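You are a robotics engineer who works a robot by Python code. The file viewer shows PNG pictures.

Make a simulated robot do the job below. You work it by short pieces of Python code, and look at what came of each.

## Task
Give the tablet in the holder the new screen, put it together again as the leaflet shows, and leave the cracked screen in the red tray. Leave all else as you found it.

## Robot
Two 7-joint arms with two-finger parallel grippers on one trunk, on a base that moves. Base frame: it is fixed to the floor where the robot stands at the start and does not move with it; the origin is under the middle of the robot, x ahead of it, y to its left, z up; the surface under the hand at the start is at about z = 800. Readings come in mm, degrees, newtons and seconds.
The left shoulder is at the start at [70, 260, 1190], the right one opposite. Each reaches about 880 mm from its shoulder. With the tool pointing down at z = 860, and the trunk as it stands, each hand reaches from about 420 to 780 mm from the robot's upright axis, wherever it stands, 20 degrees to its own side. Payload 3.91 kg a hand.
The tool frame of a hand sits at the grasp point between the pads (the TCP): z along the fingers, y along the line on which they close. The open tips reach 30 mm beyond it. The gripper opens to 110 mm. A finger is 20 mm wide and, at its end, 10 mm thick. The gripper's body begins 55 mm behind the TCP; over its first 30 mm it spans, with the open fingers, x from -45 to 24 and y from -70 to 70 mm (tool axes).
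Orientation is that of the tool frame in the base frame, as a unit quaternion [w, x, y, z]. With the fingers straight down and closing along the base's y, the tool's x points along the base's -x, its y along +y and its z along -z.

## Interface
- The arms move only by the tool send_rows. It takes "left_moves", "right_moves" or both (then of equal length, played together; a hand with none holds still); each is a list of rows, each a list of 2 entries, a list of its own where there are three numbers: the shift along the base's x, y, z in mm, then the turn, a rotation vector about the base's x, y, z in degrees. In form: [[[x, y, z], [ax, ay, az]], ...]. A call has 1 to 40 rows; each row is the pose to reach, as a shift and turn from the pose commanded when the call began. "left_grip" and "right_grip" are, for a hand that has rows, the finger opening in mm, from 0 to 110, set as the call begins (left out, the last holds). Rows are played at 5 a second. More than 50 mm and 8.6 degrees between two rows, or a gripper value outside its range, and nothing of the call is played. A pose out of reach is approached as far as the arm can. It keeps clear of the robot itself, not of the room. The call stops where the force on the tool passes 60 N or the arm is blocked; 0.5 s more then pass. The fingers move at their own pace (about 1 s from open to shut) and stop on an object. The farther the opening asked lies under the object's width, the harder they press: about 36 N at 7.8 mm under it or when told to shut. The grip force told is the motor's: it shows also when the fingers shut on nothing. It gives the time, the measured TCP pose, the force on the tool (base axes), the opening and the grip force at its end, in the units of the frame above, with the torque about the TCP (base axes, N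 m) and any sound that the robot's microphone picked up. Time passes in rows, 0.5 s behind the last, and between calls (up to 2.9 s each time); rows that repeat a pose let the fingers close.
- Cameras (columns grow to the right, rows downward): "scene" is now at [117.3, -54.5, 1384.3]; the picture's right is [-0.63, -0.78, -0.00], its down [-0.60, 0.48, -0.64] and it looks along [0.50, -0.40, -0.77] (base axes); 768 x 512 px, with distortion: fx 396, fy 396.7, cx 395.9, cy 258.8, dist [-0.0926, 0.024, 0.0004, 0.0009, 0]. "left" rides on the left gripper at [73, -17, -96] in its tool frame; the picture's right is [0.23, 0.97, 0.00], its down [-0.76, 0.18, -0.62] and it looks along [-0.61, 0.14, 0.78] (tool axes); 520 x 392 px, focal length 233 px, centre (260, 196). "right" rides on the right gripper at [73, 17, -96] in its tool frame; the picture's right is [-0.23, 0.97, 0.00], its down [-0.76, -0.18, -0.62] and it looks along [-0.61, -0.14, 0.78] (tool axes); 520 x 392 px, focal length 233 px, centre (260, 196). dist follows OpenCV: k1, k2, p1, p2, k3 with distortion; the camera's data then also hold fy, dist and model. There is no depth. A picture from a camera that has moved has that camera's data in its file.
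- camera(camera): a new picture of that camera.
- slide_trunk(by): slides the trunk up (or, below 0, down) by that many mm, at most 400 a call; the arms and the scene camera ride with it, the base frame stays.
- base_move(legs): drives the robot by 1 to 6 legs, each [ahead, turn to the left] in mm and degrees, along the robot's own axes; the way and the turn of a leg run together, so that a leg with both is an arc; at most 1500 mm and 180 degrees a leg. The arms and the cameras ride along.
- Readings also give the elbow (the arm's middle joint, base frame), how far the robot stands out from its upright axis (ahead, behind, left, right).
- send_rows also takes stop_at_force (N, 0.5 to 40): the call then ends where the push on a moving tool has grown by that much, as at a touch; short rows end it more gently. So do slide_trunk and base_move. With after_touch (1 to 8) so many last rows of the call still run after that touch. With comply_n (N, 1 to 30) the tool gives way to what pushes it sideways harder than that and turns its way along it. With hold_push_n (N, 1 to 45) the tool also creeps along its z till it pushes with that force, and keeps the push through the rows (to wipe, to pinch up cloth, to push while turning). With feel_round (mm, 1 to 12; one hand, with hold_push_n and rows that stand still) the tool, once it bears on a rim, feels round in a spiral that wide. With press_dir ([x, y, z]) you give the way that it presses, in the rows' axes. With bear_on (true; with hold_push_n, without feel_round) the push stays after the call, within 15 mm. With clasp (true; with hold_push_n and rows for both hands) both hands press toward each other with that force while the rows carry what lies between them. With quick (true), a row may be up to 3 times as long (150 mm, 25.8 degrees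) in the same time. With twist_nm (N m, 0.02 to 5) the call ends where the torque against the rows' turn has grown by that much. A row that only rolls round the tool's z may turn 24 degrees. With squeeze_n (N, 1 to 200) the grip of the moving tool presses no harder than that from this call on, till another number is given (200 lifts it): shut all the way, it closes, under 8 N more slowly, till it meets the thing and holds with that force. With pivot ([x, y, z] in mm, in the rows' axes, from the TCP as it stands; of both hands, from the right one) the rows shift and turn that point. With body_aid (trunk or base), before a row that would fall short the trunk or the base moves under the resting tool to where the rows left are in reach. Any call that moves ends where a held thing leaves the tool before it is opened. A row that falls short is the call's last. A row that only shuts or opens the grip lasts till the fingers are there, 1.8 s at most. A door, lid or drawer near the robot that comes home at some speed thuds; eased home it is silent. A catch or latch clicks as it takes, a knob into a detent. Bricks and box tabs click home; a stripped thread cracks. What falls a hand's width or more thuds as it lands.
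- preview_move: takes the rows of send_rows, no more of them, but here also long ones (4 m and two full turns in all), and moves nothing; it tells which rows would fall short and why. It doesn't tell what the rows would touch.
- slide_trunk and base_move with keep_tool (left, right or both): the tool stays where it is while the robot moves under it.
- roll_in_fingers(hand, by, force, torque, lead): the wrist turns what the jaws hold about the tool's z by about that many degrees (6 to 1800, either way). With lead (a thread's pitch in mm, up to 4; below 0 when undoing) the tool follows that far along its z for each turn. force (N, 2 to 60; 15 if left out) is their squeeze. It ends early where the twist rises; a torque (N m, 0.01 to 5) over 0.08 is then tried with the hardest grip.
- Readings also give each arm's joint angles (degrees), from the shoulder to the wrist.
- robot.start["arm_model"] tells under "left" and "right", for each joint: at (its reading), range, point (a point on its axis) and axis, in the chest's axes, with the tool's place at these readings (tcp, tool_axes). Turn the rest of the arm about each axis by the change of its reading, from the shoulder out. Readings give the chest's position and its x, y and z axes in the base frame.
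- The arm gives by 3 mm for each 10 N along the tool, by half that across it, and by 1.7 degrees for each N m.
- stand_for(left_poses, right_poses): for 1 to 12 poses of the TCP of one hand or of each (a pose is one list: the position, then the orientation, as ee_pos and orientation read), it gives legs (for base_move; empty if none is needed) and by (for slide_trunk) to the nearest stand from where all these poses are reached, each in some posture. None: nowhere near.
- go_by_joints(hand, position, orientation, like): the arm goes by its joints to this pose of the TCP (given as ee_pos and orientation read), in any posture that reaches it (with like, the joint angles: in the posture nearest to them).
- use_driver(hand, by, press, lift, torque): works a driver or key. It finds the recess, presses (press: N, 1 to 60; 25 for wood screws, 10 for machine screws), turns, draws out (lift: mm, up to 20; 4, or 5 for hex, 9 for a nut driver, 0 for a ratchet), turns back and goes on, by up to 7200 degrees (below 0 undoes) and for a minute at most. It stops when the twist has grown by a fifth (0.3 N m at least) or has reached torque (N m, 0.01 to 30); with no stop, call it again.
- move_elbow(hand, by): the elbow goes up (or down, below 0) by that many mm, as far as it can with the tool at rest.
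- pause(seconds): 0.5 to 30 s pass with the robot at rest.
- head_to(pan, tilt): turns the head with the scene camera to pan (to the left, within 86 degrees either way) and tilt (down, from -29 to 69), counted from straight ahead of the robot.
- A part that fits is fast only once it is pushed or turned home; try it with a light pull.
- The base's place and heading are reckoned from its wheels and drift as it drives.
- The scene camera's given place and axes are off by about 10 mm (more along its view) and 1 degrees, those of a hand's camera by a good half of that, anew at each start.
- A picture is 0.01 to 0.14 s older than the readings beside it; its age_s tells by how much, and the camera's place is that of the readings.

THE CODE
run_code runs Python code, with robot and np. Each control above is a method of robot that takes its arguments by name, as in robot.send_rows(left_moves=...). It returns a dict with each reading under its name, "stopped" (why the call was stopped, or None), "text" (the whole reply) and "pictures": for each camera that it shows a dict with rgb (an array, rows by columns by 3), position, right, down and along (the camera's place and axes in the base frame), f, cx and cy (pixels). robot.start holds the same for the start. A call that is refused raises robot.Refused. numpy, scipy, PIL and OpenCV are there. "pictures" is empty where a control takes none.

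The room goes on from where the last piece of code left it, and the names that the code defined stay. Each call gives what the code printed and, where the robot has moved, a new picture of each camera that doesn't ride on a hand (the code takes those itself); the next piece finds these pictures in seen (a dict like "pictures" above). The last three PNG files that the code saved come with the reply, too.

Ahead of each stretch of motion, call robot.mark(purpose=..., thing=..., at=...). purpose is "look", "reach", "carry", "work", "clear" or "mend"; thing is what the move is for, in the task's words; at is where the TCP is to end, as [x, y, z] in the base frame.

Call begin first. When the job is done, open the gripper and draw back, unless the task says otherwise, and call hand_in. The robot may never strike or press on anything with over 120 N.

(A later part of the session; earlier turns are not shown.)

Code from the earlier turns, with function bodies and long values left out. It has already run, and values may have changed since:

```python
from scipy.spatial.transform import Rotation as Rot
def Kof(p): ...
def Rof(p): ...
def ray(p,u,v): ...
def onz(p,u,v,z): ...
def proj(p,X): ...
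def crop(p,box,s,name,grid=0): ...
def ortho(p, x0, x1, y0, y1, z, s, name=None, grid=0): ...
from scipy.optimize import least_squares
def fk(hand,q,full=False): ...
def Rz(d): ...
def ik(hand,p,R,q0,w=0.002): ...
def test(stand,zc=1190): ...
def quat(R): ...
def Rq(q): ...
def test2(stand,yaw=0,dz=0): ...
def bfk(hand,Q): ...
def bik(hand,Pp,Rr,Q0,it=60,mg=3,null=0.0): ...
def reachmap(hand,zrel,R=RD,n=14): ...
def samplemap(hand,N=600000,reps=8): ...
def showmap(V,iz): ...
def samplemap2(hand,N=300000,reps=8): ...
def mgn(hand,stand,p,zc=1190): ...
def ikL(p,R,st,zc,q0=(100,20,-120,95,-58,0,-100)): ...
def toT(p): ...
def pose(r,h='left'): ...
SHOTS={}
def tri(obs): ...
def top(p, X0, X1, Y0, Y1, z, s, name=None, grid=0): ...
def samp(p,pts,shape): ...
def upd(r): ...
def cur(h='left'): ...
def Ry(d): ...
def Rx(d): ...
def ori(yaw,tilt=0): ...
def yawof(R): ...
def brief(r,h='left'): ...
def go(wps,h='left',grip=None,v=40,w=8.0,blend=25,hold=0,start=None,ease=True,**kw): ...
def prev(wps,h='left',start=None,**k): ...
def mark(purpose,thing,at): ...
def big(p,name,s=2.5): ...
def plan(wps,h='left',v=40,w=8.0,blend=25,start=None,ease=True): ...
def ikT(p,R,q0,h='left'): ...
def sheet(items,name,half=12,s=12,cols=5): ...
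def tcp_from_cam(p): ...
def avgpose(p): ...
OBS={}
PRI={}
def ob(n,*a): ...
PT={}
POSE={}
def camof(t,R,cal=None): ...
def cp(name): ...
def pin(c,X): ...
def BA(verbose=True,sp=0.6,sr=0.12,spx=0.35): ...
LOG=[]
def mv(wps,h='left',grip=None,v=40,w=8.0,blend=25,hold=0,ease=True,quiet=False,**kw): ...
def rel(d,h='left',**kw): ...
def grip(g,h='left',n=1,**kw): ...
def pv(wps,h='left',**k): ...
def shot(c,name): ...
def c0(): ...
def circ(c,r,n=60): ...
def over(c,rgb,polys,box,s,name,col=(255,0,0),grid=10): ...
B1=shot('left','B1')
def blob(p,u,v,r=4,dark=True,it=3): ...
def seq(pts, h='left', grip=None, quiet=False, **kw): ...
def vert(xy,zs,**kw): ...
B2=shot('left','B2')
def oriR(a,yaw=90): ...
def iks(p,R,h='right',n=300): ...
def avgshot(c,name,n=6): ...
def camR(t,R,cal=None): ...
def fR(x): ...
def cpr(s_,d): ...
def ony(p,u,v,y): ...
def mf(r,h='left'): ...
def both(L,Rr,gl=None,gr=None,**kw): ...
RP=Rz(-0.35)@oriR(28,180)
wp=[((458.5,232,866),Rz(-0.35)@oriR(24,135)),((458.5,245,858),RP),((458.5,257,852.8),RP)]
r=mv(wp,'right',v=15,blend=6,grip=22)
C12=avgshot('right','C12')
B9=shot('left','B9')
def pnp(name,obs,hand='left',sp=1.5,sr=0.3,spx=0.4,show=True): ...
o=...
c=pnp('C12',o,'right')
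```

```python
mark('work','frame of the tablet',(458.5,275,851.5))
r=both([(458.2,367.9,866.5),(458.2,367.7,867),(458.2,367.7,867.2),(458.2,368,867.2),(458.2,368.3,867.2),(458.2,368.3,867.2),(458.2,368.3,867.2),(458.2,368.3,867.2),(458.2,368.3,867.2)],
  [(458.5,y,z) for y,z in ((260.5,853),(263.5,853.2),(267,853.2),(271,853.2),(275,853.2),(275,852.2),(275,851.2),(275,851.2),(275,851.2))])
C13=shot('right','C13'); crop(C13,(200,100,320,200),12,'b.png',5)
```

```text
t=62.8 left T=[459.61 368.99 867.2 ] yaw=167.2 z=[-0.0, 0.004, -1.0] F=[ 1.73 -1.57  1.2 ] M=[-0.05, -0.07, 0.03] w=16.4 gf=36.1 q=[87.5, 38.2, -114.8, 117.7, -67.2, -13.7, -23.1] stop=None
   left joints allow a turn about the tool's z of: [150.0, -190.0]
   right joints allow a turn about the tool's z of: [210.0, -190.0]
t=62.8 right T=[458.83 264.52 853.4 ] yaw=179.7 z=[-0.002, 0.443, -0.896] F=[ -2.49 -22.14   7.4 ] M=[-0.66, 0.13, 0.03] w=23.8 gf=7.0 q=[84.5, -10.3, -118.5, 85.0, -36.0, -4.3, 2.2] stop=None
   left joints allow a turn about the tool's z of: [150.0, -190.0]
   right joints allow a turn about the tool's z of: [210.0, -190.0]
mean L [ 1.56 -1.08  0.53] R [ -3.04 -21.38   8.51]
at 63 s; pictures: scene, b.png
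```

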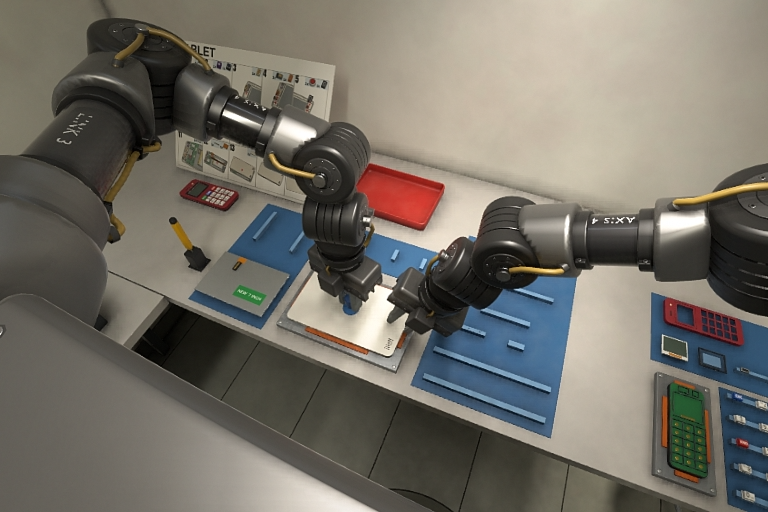

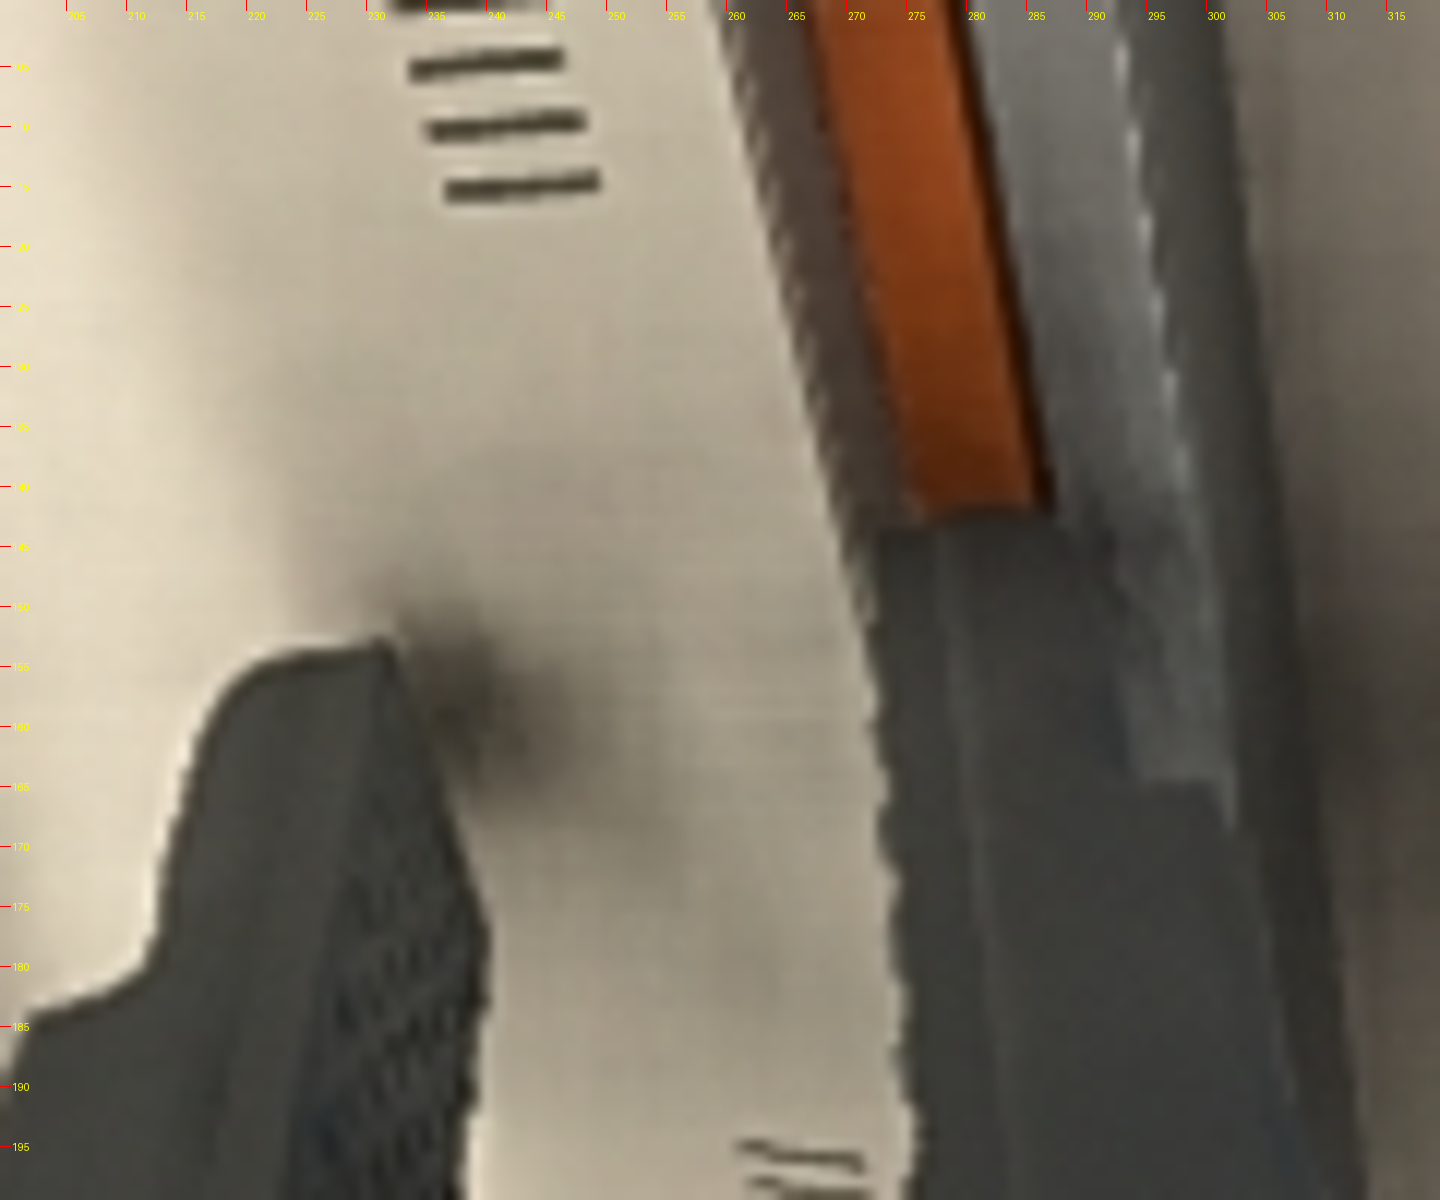

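```python
CC2=(458.3,368.3)
mark('work','back cover',(*CC2,873))
r=vert(CC2,[868.7,870,870.5,870.5,870.5]); f0=mf(r)[2]; print(mf(r),mf(r,'right'))
z=870.5
while f0<-5 and z<874:
    z+=1.2; r=vert(CC2,[z,z,z],quiet=True); f=mf(r)[2]; print(z,mf(r),mf(r,'right'),[l for l in r['text'].split('\n') if 'sound' in l or 'heard' in l or 'click' in l])
    if f>f0-1.2: break
    f0=f
B10=shot('left','B10'); big(B10,'a.png',2.5)
C14=shot('right','C14'); big(C14,'b.png',2.5)
```

```text
t=63.9 left T=[459.65 369.19 867.3 ] yaw=167.2 z=[0.003, -0.001, -1.0] F=[  3.1   -4.39 -10.7 ] M=[-0.19, -0.14, 0.04] w=16.4 gf=36.1 q=[87.5, 38.4, -114.7, 118.0, -67.1, -13.8, -23.2] stop=None
   left joints allow a turn about the tool's z of: [150.0, -190.0]
   meas-cmd [ 1.35  0.89 -3.2 ] [-0.03 -0.16  0.24]
[  2.71  -3.46 -11.46] [ -4.42 -21.4    8.69]
871.7 [ 0.3  -0.81 -1.39] [ -2.6  -21.78   8.21] []
B10 camTCP-cmd [ 1.37  0.15 -3.49] [0.27 0.01 0.18]
at 66 s; pictures: scene, a.png, b.png
```

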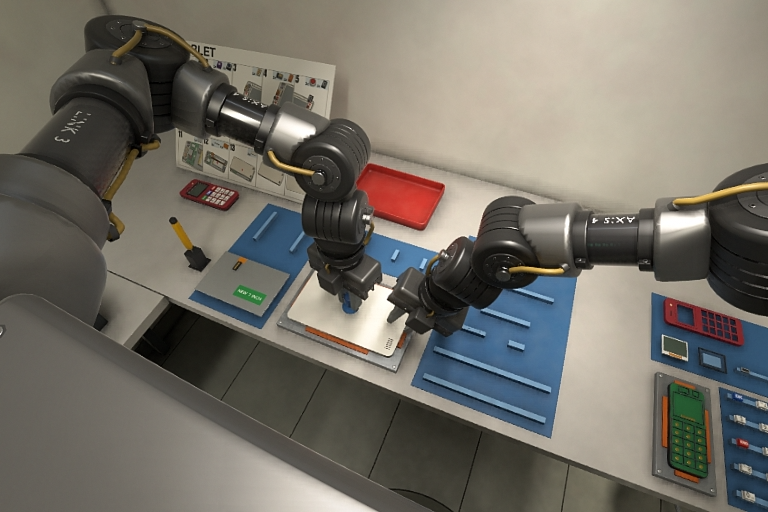

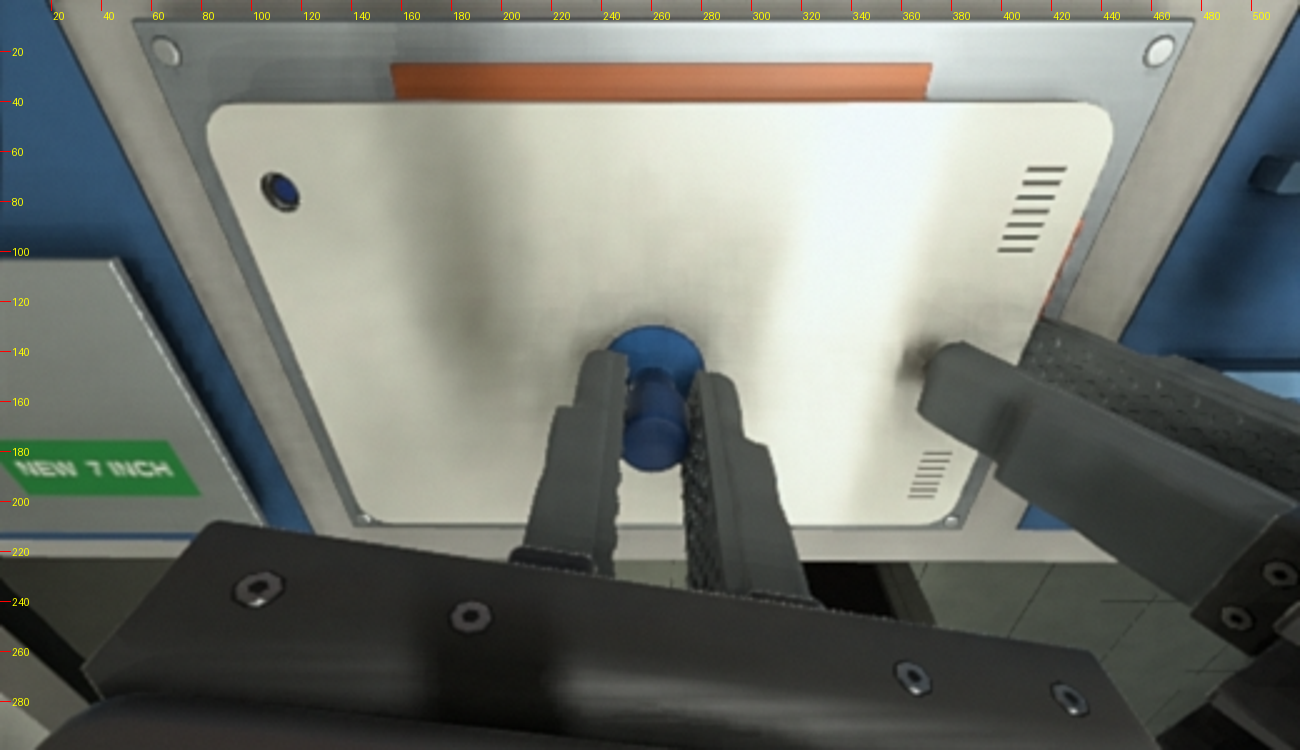

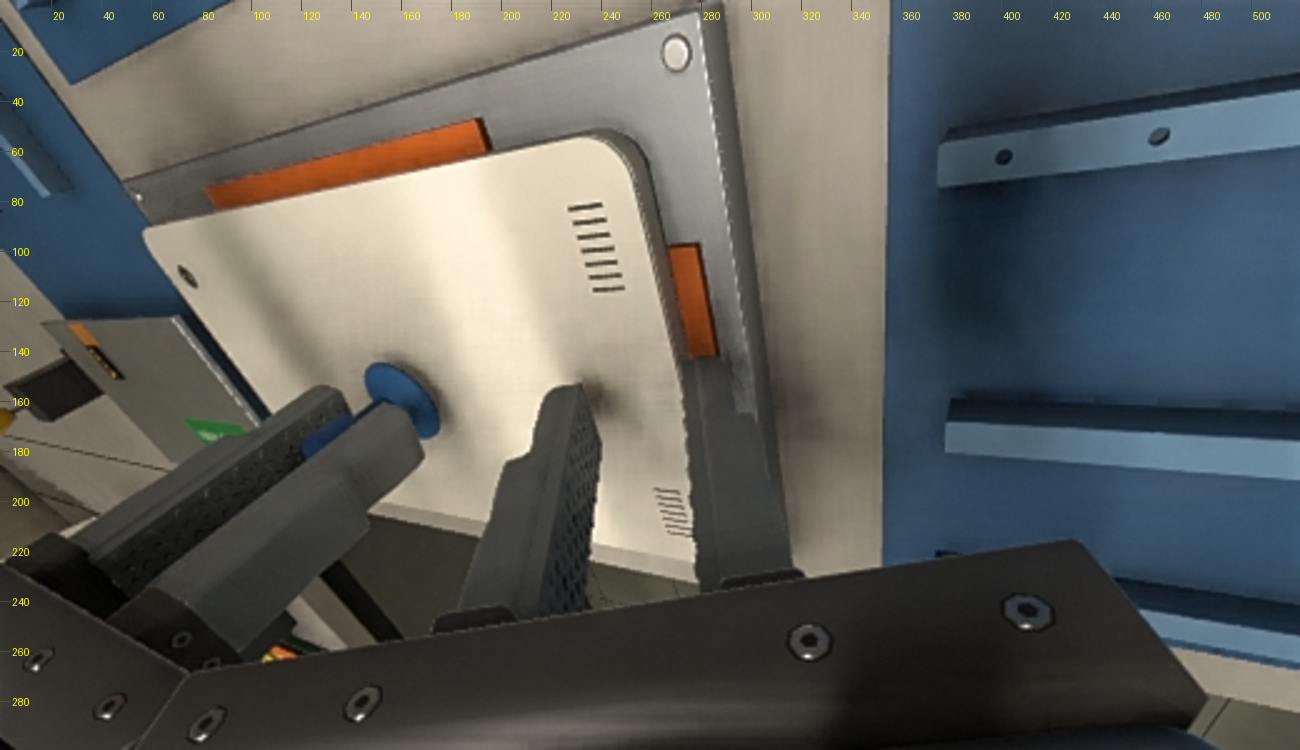

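```python
print([l for l in LOG[-1][1]['text'].split('\n') if not l.startswith(('left_','right_','chest'))])
CC3=(458.6,448.5)
mark('mend','back cover',(*CC3,860))
r=seq([(458.3,372,878),(458.4,395,882),(458.5,425,882),(458.6,445,878),(*CC3,872),(*CC3,868),(*CC3,864),(*CC3,860.5),(*CC3,860.5),(*CC3,860.5)]); print(mf(r),mf(r,'right'))
B11=shot('left','B11'); big(B11,'a.png',2.5)
```

```text
['clock: 65.5', "left joints allow a turn about the tool's z of: [150.0, -190.0]", 'trunk travel left (down, up): [-762.0, 178.0]', 'robot x, y, heading: [128.5, -0.9, -81.1]', 'stands out: [530.0, 284.0, 545.0, 330.0]', 'head pan, tilt: [25.1, 52.0]']
t=67.6 left T=[458.23 447.79 867.8 ] yaw=167.2 z=[0.001, 0.01, -1.0] F=[-0.67  2.78 16.8 ] M=[0.13, 0.07, -0.02] w=16.4 gf=36.2 q=[87.8, 50.3, -115.3, 116.1, -66.4, -13.0, -36.9] stop=None
   left joints allow a turn about the tool's z of: [140.0, -210.0]
   meas-cmd [-0.37 -0.71  7.3 ] [ 0.57 -0.04  0.24]
[-1.16  2.78 16.09] [ -0.29 -20.66   7.21]
B11 camTCP-cmd [-1.4   0.96  5.6 ] [0.56 0.   0.13]
at 68 s; pictures: scene, a.png
```

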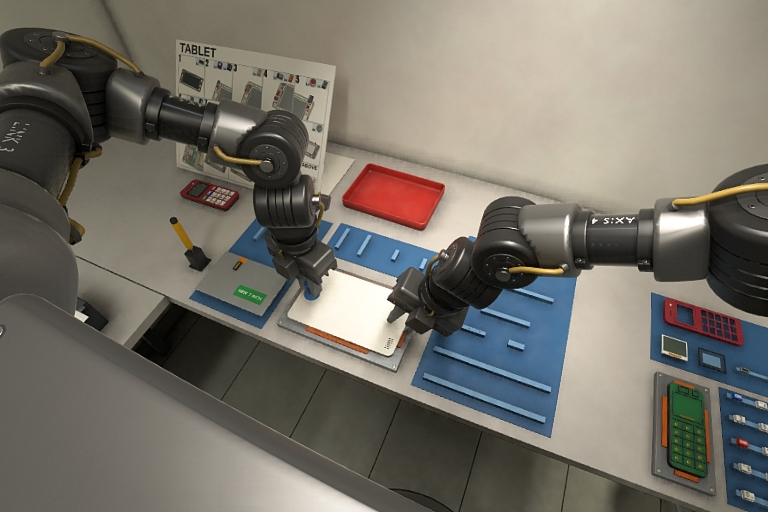

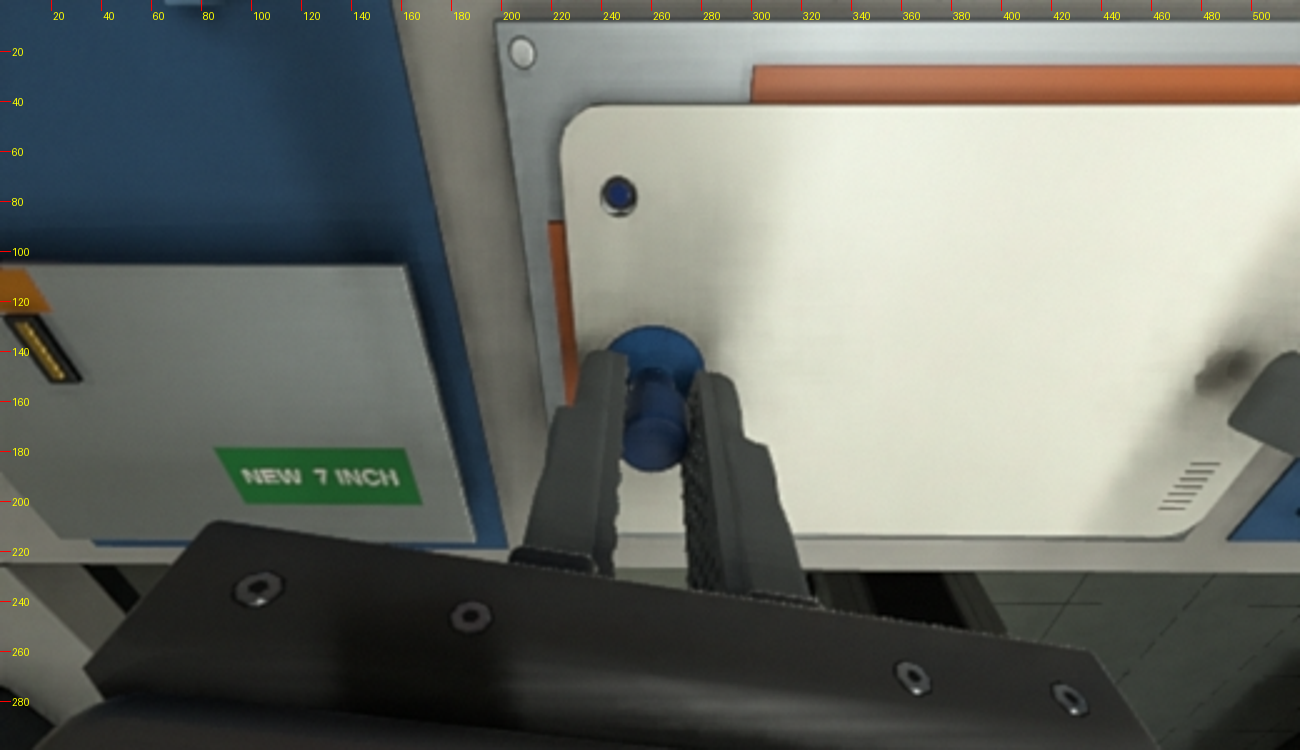

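```python
def extra(r): return [l for l in r['text'].split('\n') if not l.startswith(('left','right','chest','clock','trunk','robot x','stands','head pan'))]
mark('work','back cover',(*CC3,873))
xy=np.array(CC3)
r=vert(xy,[864,867,868.8,868.8,868.8],quiet=True); F=mf(r); f0=F[2]; z=868.8; print(z,F,mf(r,'right'),extra(r))
while f0<-2 and z<876:
    xy=xy+np.clip(F[:2]/5,-0.5,0.5); z+=0.9; r=vert(xy,[z,z,z],quiet=True); F=mf(r); print(xy,z,F,mf(r,'right'),extra(r))
    if F[2]>f0-0.8: break
    f0=F[2]
B12=shot('left','B12'); big(B12,'a.png',2.5)
C15=shot('right','C15'); big(C15,'b.png',2.5)
```

```text
868.8 [-2.3   0.03 -5.6 ] [ -3.73 -21.38   7.74] []
[458.14 448.51] 869.6999999999999 [-1.44  1.23 -8.08] [ -3.35 -22.55   8.38] []
[457.85 448.75] 870.5999999999999 [-0.15 -1.43 -9.6 ] [ -2.8  -22.45   7.97] []
[457.82 448.47] 871.4999999999999 [ 0.17  4.26 -1.17] [-0.47 -6.83  2.49] []
B12 camTCP-cmd [-0.83 -0.63 -2.29] [0.18 0.08 0.19]
at 72 s; pictures: scene, a.png, b.png
```

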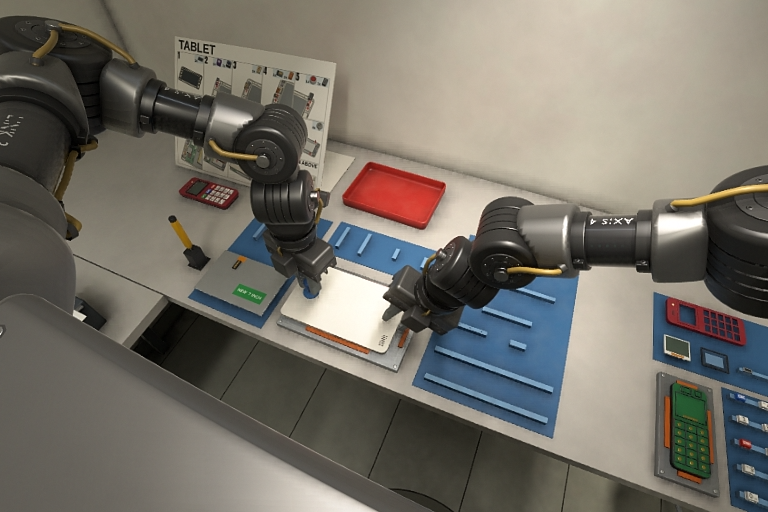

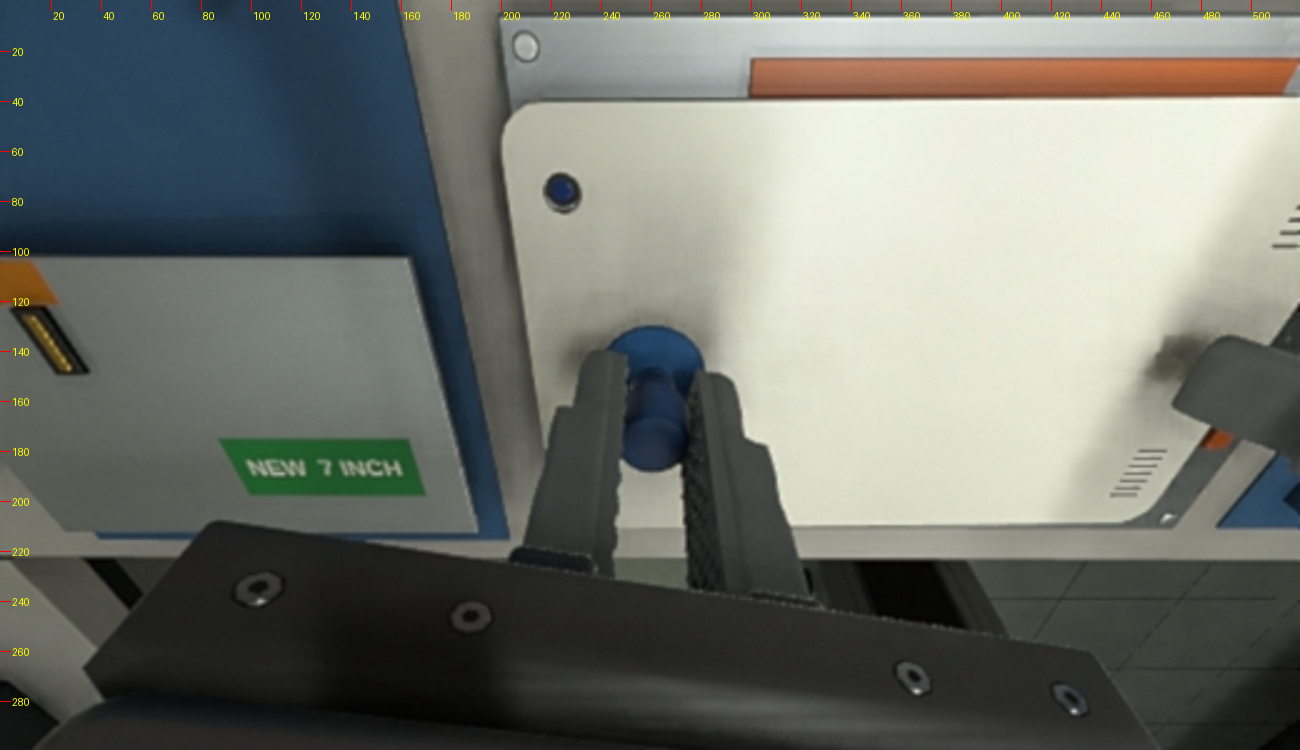

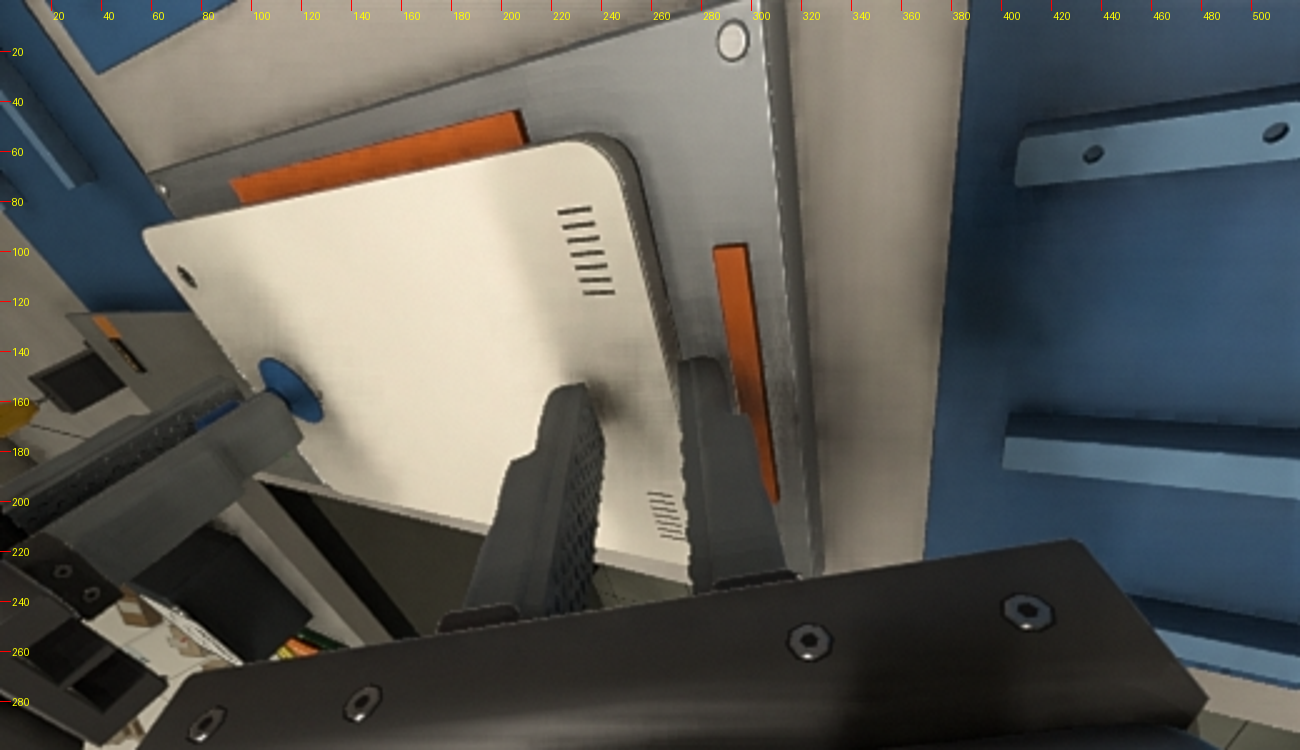

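```python
mark('mend','tablet in the holder',(458.5,254,853))
r=seq([(458.5,269,852.5),(458.5,260,853),(458.5,254,853),(458.5,254,853),(458.5,254,853)],'right'); print(mf(r),mf(r,'right'))
B13=shot('left','B13'); big(B13,'a.png',2.5)
it=[(B11,208.4,20.3,'hFL'),(B11,300.5,25.5,'oFL'),(B11,202.2,218.5,'smNR'),(B13,209.5,17.7,'hFL'),(B13,299.8,22.4,'oFL'),(B13,203.3,215,'smNR'),(B13,519,22,'oFR'),(B13,487.5,209.5,'bmNL'),(B13,466.5,206.7,'hNR'),(B2,150.3,26.9,'oFL'),(B2,372.6,26.5,'oFR'),(B2,59,22.3,'hFL'),(B2,465,21.8,'hFR'),(B1,172.6,20.5,'oFL'),(B2,406.6,214.3,'bmNL')]
sheet(it,'b.png')
```

```text
t=72.9 right T=[460.26 254.85 851.8 ] yaw=179.5 z=[0.0, 0.468, -0.884] F=[ 0.27 -0.16  0.6 ] M=[-0.0, -0.02, 0.01] w=21.8 gf=0.0 q=[84.6, -7.1, -118.1, 88.4, -34.4, -5.7, 1.1] stop=None
   right joints allow a turn about the tool's z of: [200.0, -190.0]
   meas-cmd [ 1.76  0.85 -1.2 ] [-0.12  0.24 -0.11]
[-0.06  0.01 -0.21] [-0.01  0.15  0.07]
B13 camTCP-cmd [-0.7  -0.3  -2.46] [0.17 0.11 0.21]
at 73 s; pictures: scene, a.png, b.png
```

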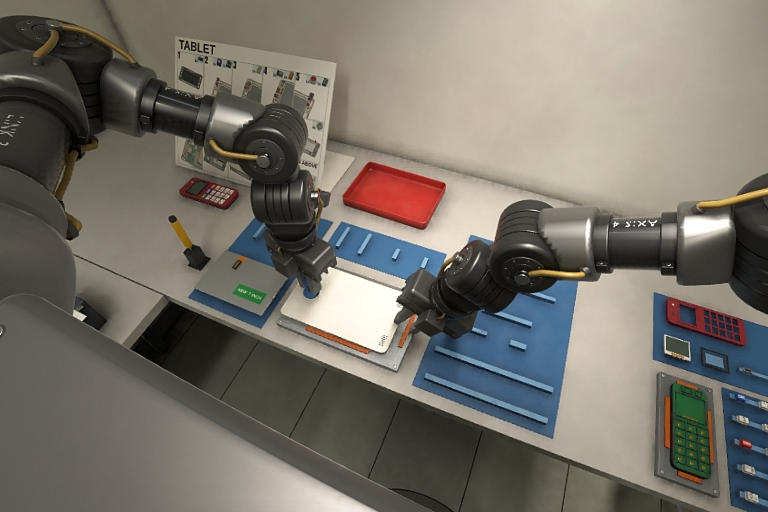

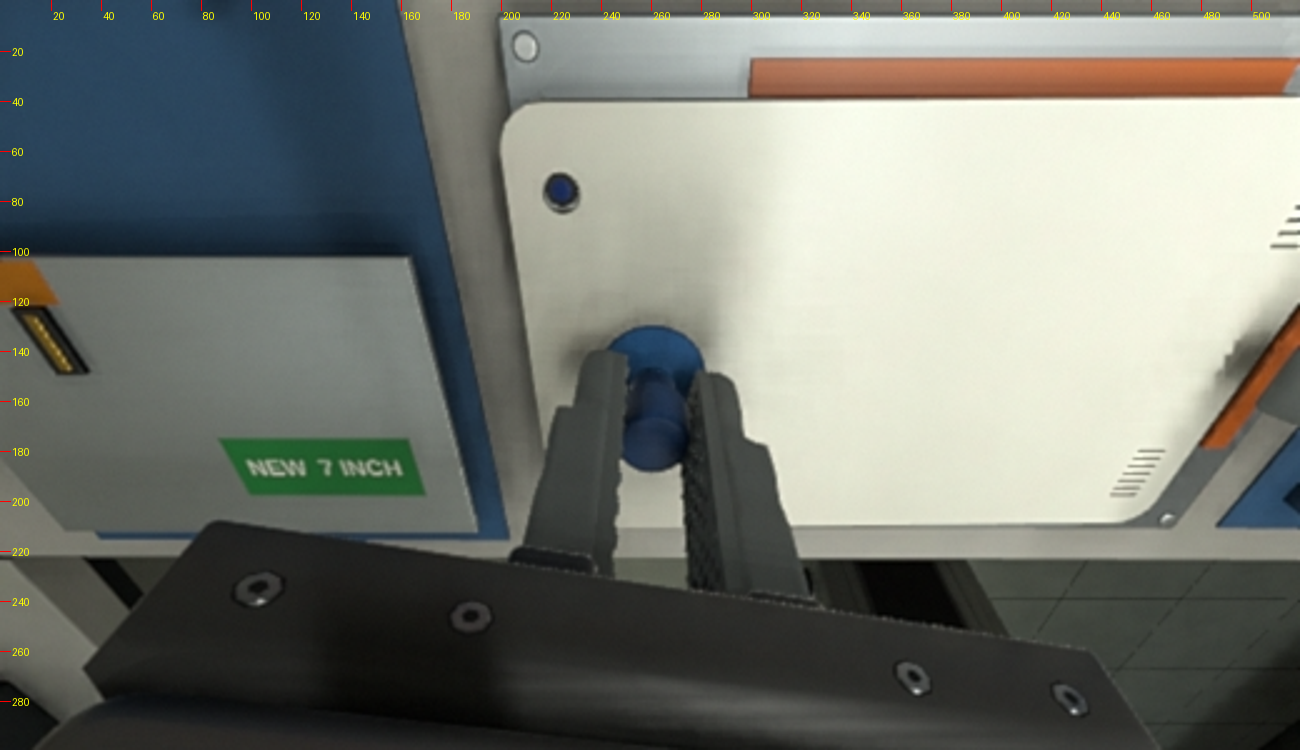

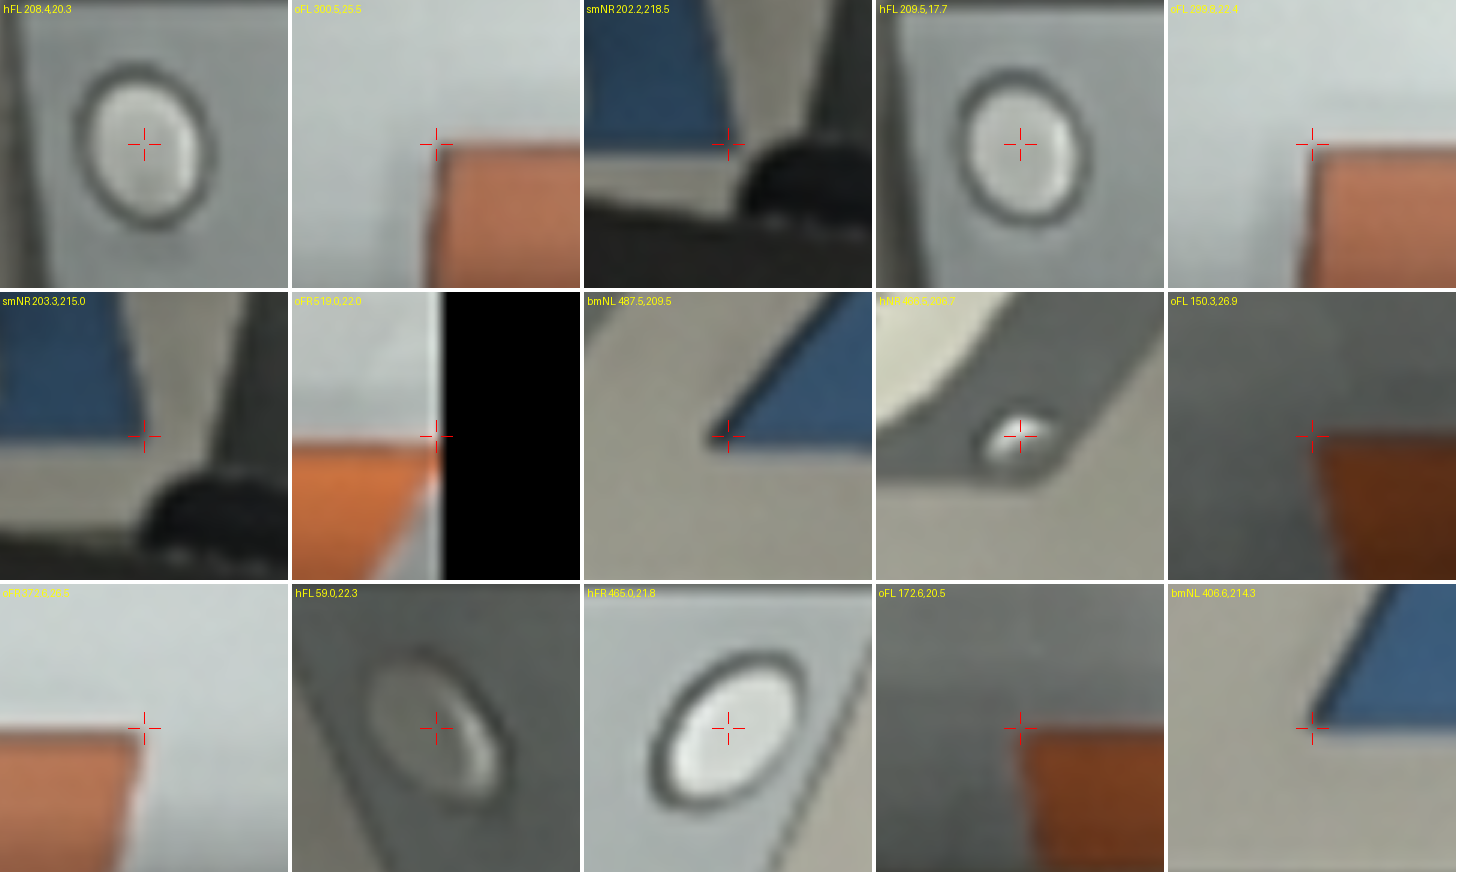

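```python
ob('hFL',('B2',58.9,22.4),('B11',208.4,20.5),('B13',209.6,18.0)); ob('hFR',('B2',464.9,22.0)); ob('oFL',('B1',172.3,20.5),('B2',150.2,26.9),('B11',300.5,25.6),('B13',299.6,22.6))
ob('oFR',('B2',372.5,26.8)); ob('bmNL',('B2',406.1,214.4),('B13',485.3,210.4)); ob('smNR',('B13',203.6,215.2),('B11',203.4,219.0)); ob('hNR',('B13',466.4,207.2))
PRI['oFL']='stop'; PRI['oFR']='stop'; OBS['lens']['B2']=blob(B2,106.8,79,10)
BA(1,sp=1.0,sr=0.15)
for s_ in ('B1','B2','B11','B13'): print(s_,POSE[s_][0]-SHOTS[s_]['cmd'][0],np.degrees(Rot.from_matrix(POSE[s_][1]@SHOTS[s_]['cmd'][1].T).as_rotvec()))
for n in ('hFL','hFR','hNL','hNR','oFL','oFR','lens'): print(n,PT[n])
print('lens B11',onz(cp('B11'),*blob(B11,246.8,77.8,10),821.7),'B13',onz(cp('B13'),*blob(B13,224.1,76.3,10),824))
```

```text
dc [ 2.14 -0.35 -6.9 ] +- [0.56 0.33 0.78] dr [ 0.82  0.53 -0.5 ] +- [0.16 0.11 0.12] tip [ 9.55 29.73  0.85] z {'hold': np.float64(811.61), 'mat': np.float64(800.58), 'rail': np.float64(810.27), 'stop': np.float64(813.24)}
B1 [-0.77 -0.34 -1.46] [0.06 0.02 0.13]
B2 [ 0.07 -0.3   0.7 ] [ 0.12 -0.04  0.16]
B11 [-0.42 -0.16  5.43] [ 0.55 -0.04  0.16]
B13 [-0.54  0.15 -1.23] [0.17 0.07 0.25]
hFL [528.57 476.98 811.6 ]
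hFR [527.12 257.42 811.61]
hNL [388.37 478.1  811.6 ]
hNR [387.58 258.28 811.62]
oFL [526.27 427.3  813.24]
oFR [525.47 307.19 813.25]
lens [502.78 455.59 823.8 ]
lens B11 [502.55 456.46 821.7 ] B13 [501.91 470.15 824.  ]
at 73 s; pictures: none, as the robot has not moved
```

```python
X=458.6
mark('mend','tablet in the holder',(X,355,866.5))
r=seq([(458,446,877),(458.3,425,882),(X,392,882),(X,372,877),(X,369.5,872),(X,369.5,868.5),(X,369.5,865.5),(X,369.5,865.5),(X,369.5,865.5)]); print(mf(r))
r=seq([(X,369.5,867.5),(X,368,868.6),(X,364,868.6),(X,360,868.6),(X,357,868.4),(X,355,868),(X,354.6,867),(X,354.6,866),(X,354.6,866),(X,354.6,866)]); print(mf(r))
B14=shot('left','B14'); big(B14,'a.png',2.5)
C16=shot('right','C16'); big(C16,'b.png',2.5)
```

```text
t=74.8 left T=[457.93 369.23 867.7 ] yaw=167.2 z=[-0.001, 0.002, -1.0] F=[0.02 0.1  8.2 ] M=[-0.0, 0.05, 0.03] w=16.4 gf=35.8 q=[87.9, 38.1, -114.1, 118.3, -68.3, -13.1, -22.4] stop=None
   left joints allow a turn about the tool's z of: [150.0, -190.0]
   meas-cmd [-0.67 -0.27  2.2 ] [0.1  0.06 0.24]
[-0.16  1.16  8.71]
t=76.9 left T=[458.38 355.17 867.5 ] yaw=167.1 z=[-0.002, 0.003, -1.0] F=[-1.88  2.82  3.9 ] M=[0.08, 0.05, -0.04] w=16.4 gf=36.0 q=[87.5, 35.8, -113.6, 117.9, -68.8, -13.1, -20.4] stop=None
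   left joints allow a turn about the tool's z of: [150.0, -190.0]
   meas-cmd [-0.22  0.57  1.5 ] [0.19 0.12 0.08]
[-1.22  2.93  3.92]
B14 camTCP-cmd [-0.72  0.78 -0.58] [0.31 0.17 0.09]
at 77 s; pictures: scene, a.png, b.png
```

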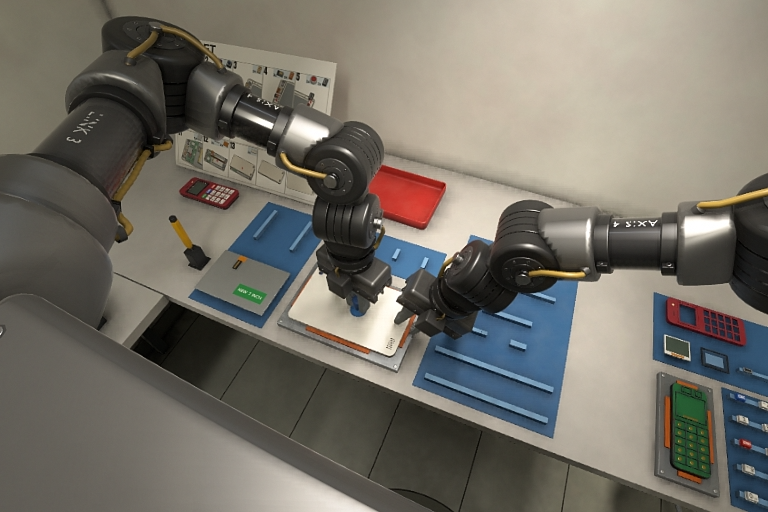

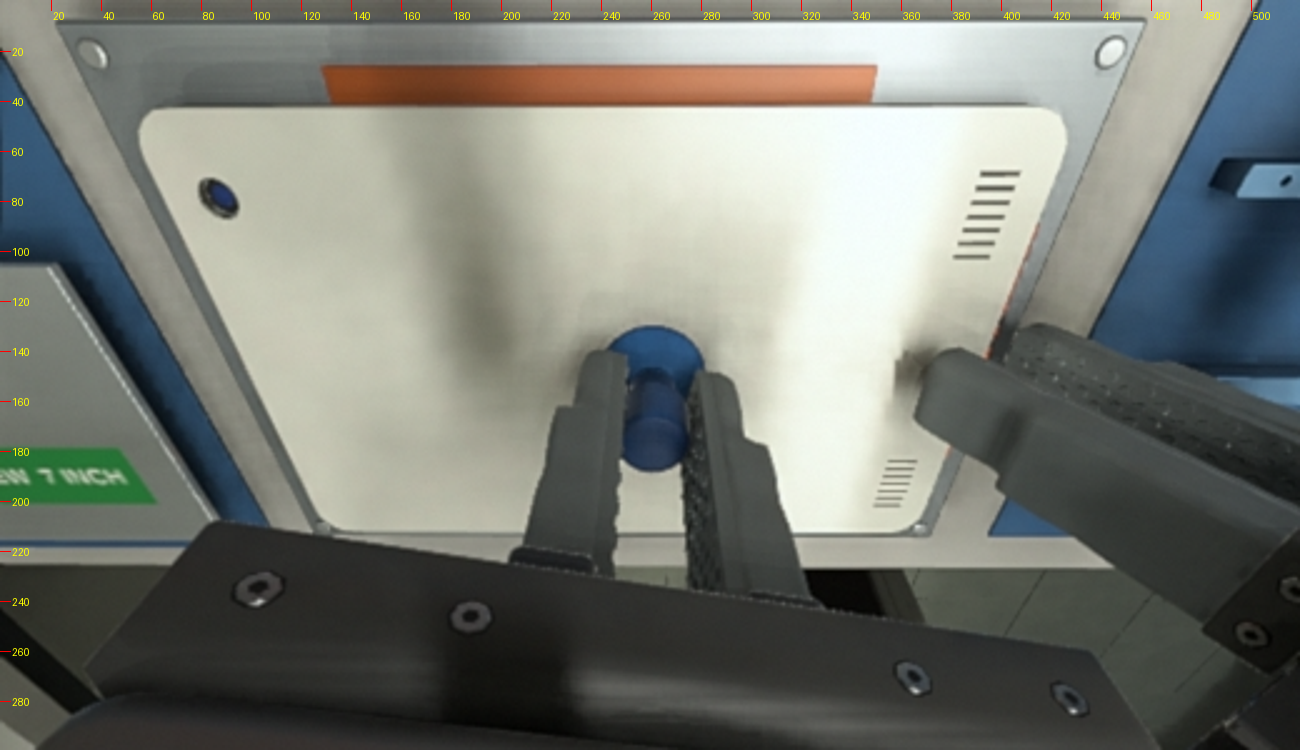

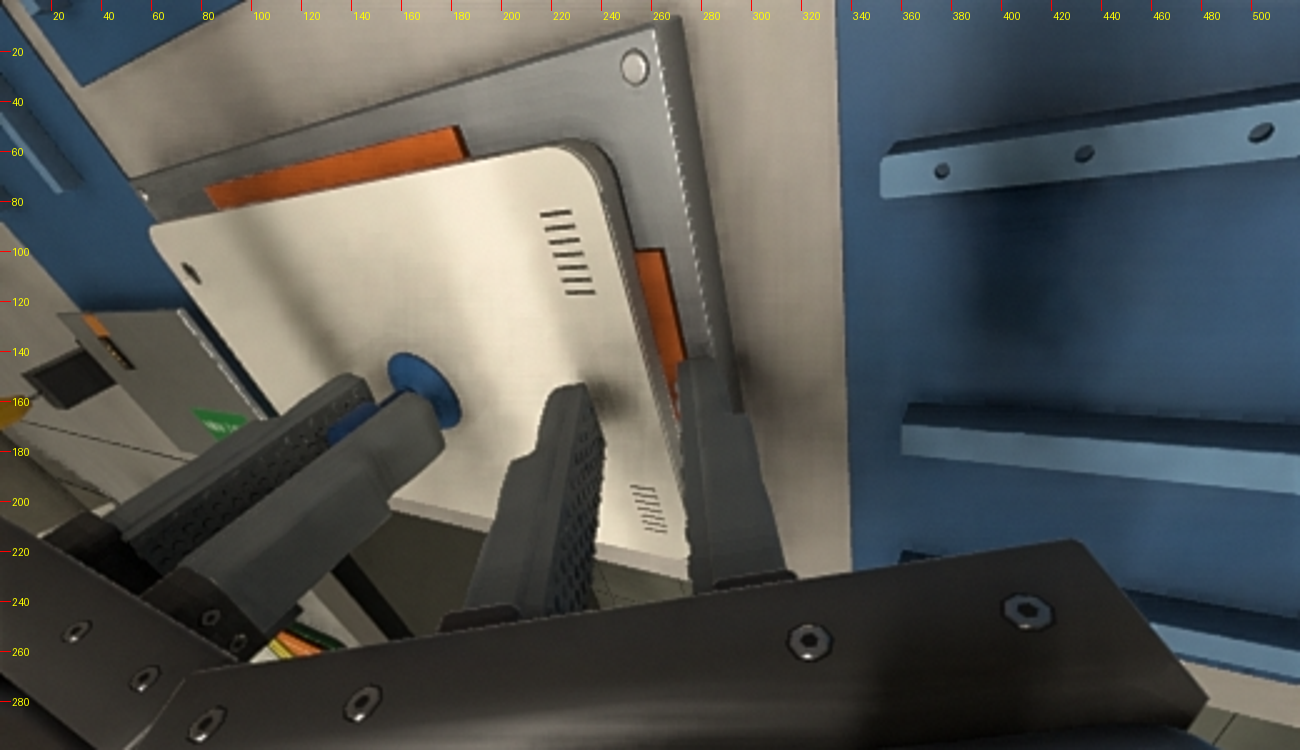

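```python
def find(p,name,c,r=6,dark=True):
    u,v=pin(c,PT[name]); return blob(p,u,v,r,dark)
sheet([(B14,36.7,20.6),(B14,443.7,19.8),(B14,128,25.4),(B14,350.2,25.2),(B14,394.8,213.6),(B14,367.5,210.3)],'a.png',cols=6,s=10)
c=pnp('B14',dict(hFL=(36.7,20.6),hFR=(443.7,19.8),oFL=(128,25.4),oFR=(350.2,25.2),bmNL=(394.8,213.6),hNR=(367.5,210.3)))
print(onz(c,*blob(B14,87.3,78.3,10),821.7))
for u,v in ((84,207.5),(433,259.5),(33,267),(465,300)): print(onz(c0(),u,v,-55),onz(c0(),u,v,-62))
S4=shot('scene','S4'); crop(S4,(300,220,480,360),7,'b.png')
```

```text
B14 true-cmd [-1.07  0.8  -0.01  0.29  0.09  0.09] res px {'hFL': [-0.0, 0.2], 'hFR': [-0.2, 0.1], 'oFL': [-0.1, -0.1], 'oFR': [0.3, -0.3], 'bmNL': [-0.2, 0.1], 'hNR': [0.1, 0.0]}
[501.87 456.49 821.7 ]
[ 22.   -55.62 -55.  ] [ 29.77 -50.03 -62.  ]
[ 21.95  55.   -55.  ] [ 29.72  44.42 -62.  ]
[-12.78 -80.53 -55.  ] [  0.07 -71.3  -62.  ]
[  0.13  87.1  -55.  ] [ 11.09  71.83 -62.  ]
at 77 s; pictures: a.png, b.png
```

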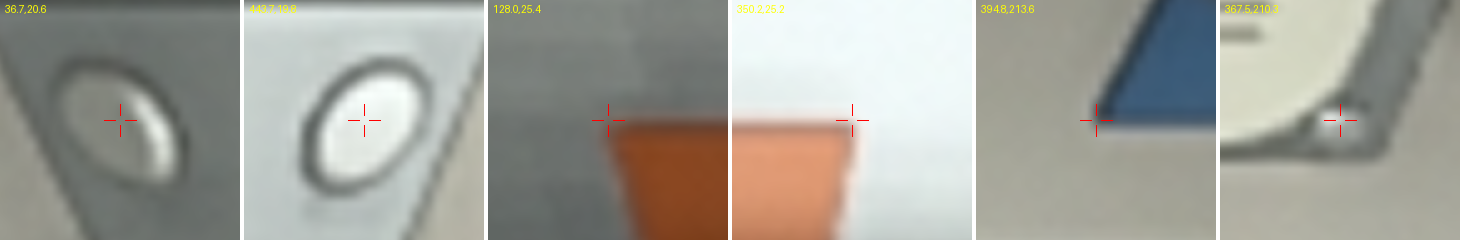

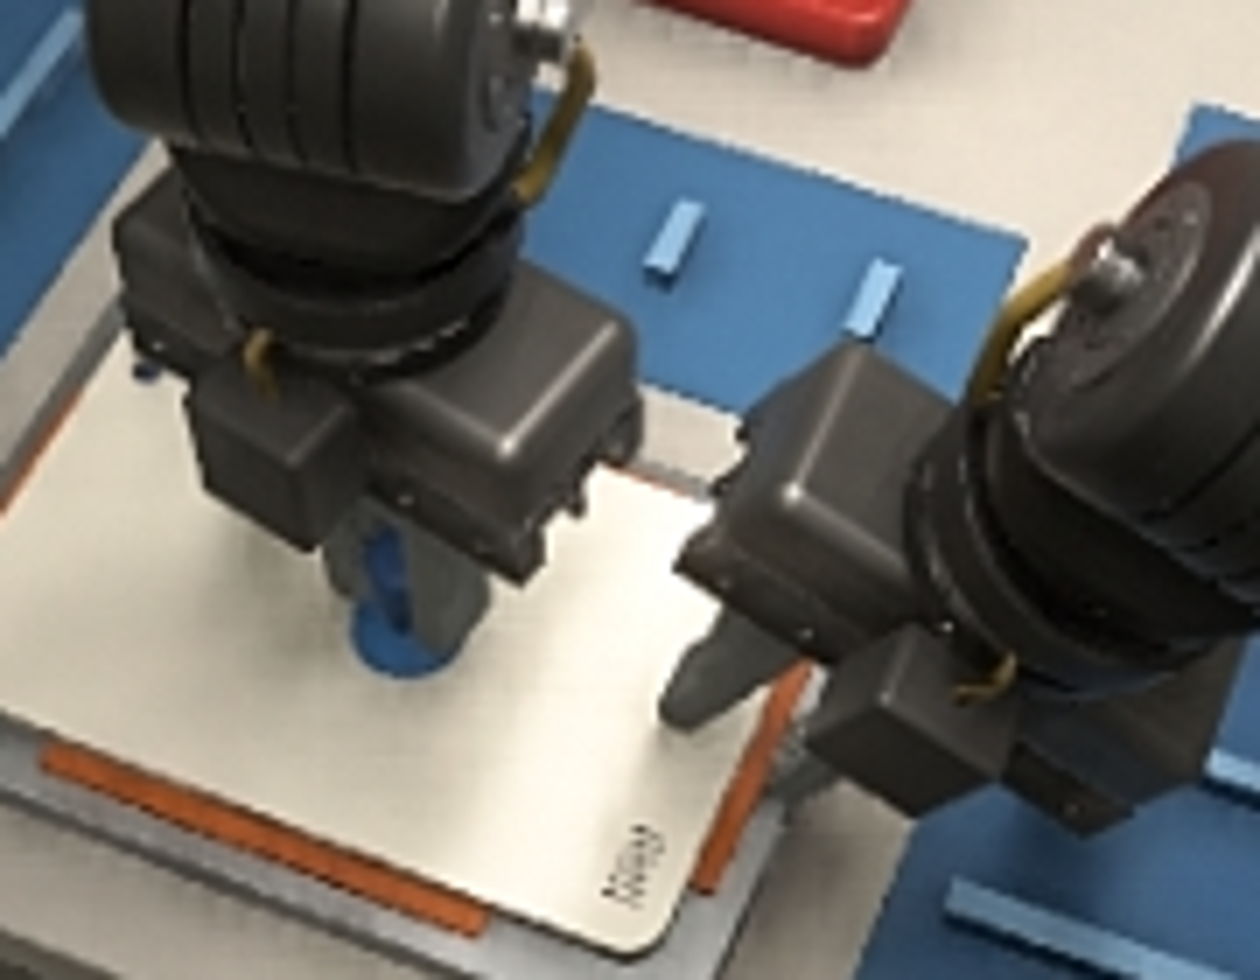

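```python
pv([((458.0,278,853),)],'right',v=10)
X=458.2
mark('work','back cover',(X,356.8,857.5))
r=both([(X,y,z) for y,z in ((355.3,866),(355.6,866),(355.8,865),(356.1,863),(356.4,861),(356.7,859),(356.8,857.5),(356.8,857.5),(356.8,857.5),(356.8,857.5))],
  [(458.0,y,z) for y,z in ((259,853),(263,853.2),(267,853.2),(271,853.2),(275,853.2),(277.5,853),(277.5,851.8),(277.5,851.4),(277.5,851.4),(277.5,851.4))])
C17=shot('right','C17'); crop(C17,(200,100,320,200),10,'b.png',5)
```

```text
8 rows
every row is in reach
t=79.0 left T=[458.34 355.48 867.5 ] yaw=167.2 z=[0.004, 0.017, -1.0] F=[-0.9   7.22 24.3 ] M=[0.3, 0.06, -0.04] w=16.4 gf=35.8 q=[87.3, 35.9, -113.7, 117.6, -69.0, -13.5, -20.7] stop=None
   left joints allow a turn about the tool's z of: [150.0, -190.0]
   right joints allow a turn about the tool's z of: [210.0, -190.0]
t=79.0 right T=[458.85 265.13 853.3 ] yaw=179.4 z=[0.001, 0.438, -0.899] F=[ -1.25 -24.63   5.2 ] M=[-0.76, 0.1, 0.05] w=24.5 gf=9.9 q=[84.6, -10.4, -117.7, 84.8, -37.1, -4.1, 2.3] stop=None
   left joints allow a turn about the tool's z of: [150.0, -190.0]
   right joints allow a turn about the tool's z of: [210.0, -190.0]
mean L [-1.25  7.39 24.7 ] R [ -1.2  -25.07   5.65]
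at 79 s; pictures: scene, b.png
```

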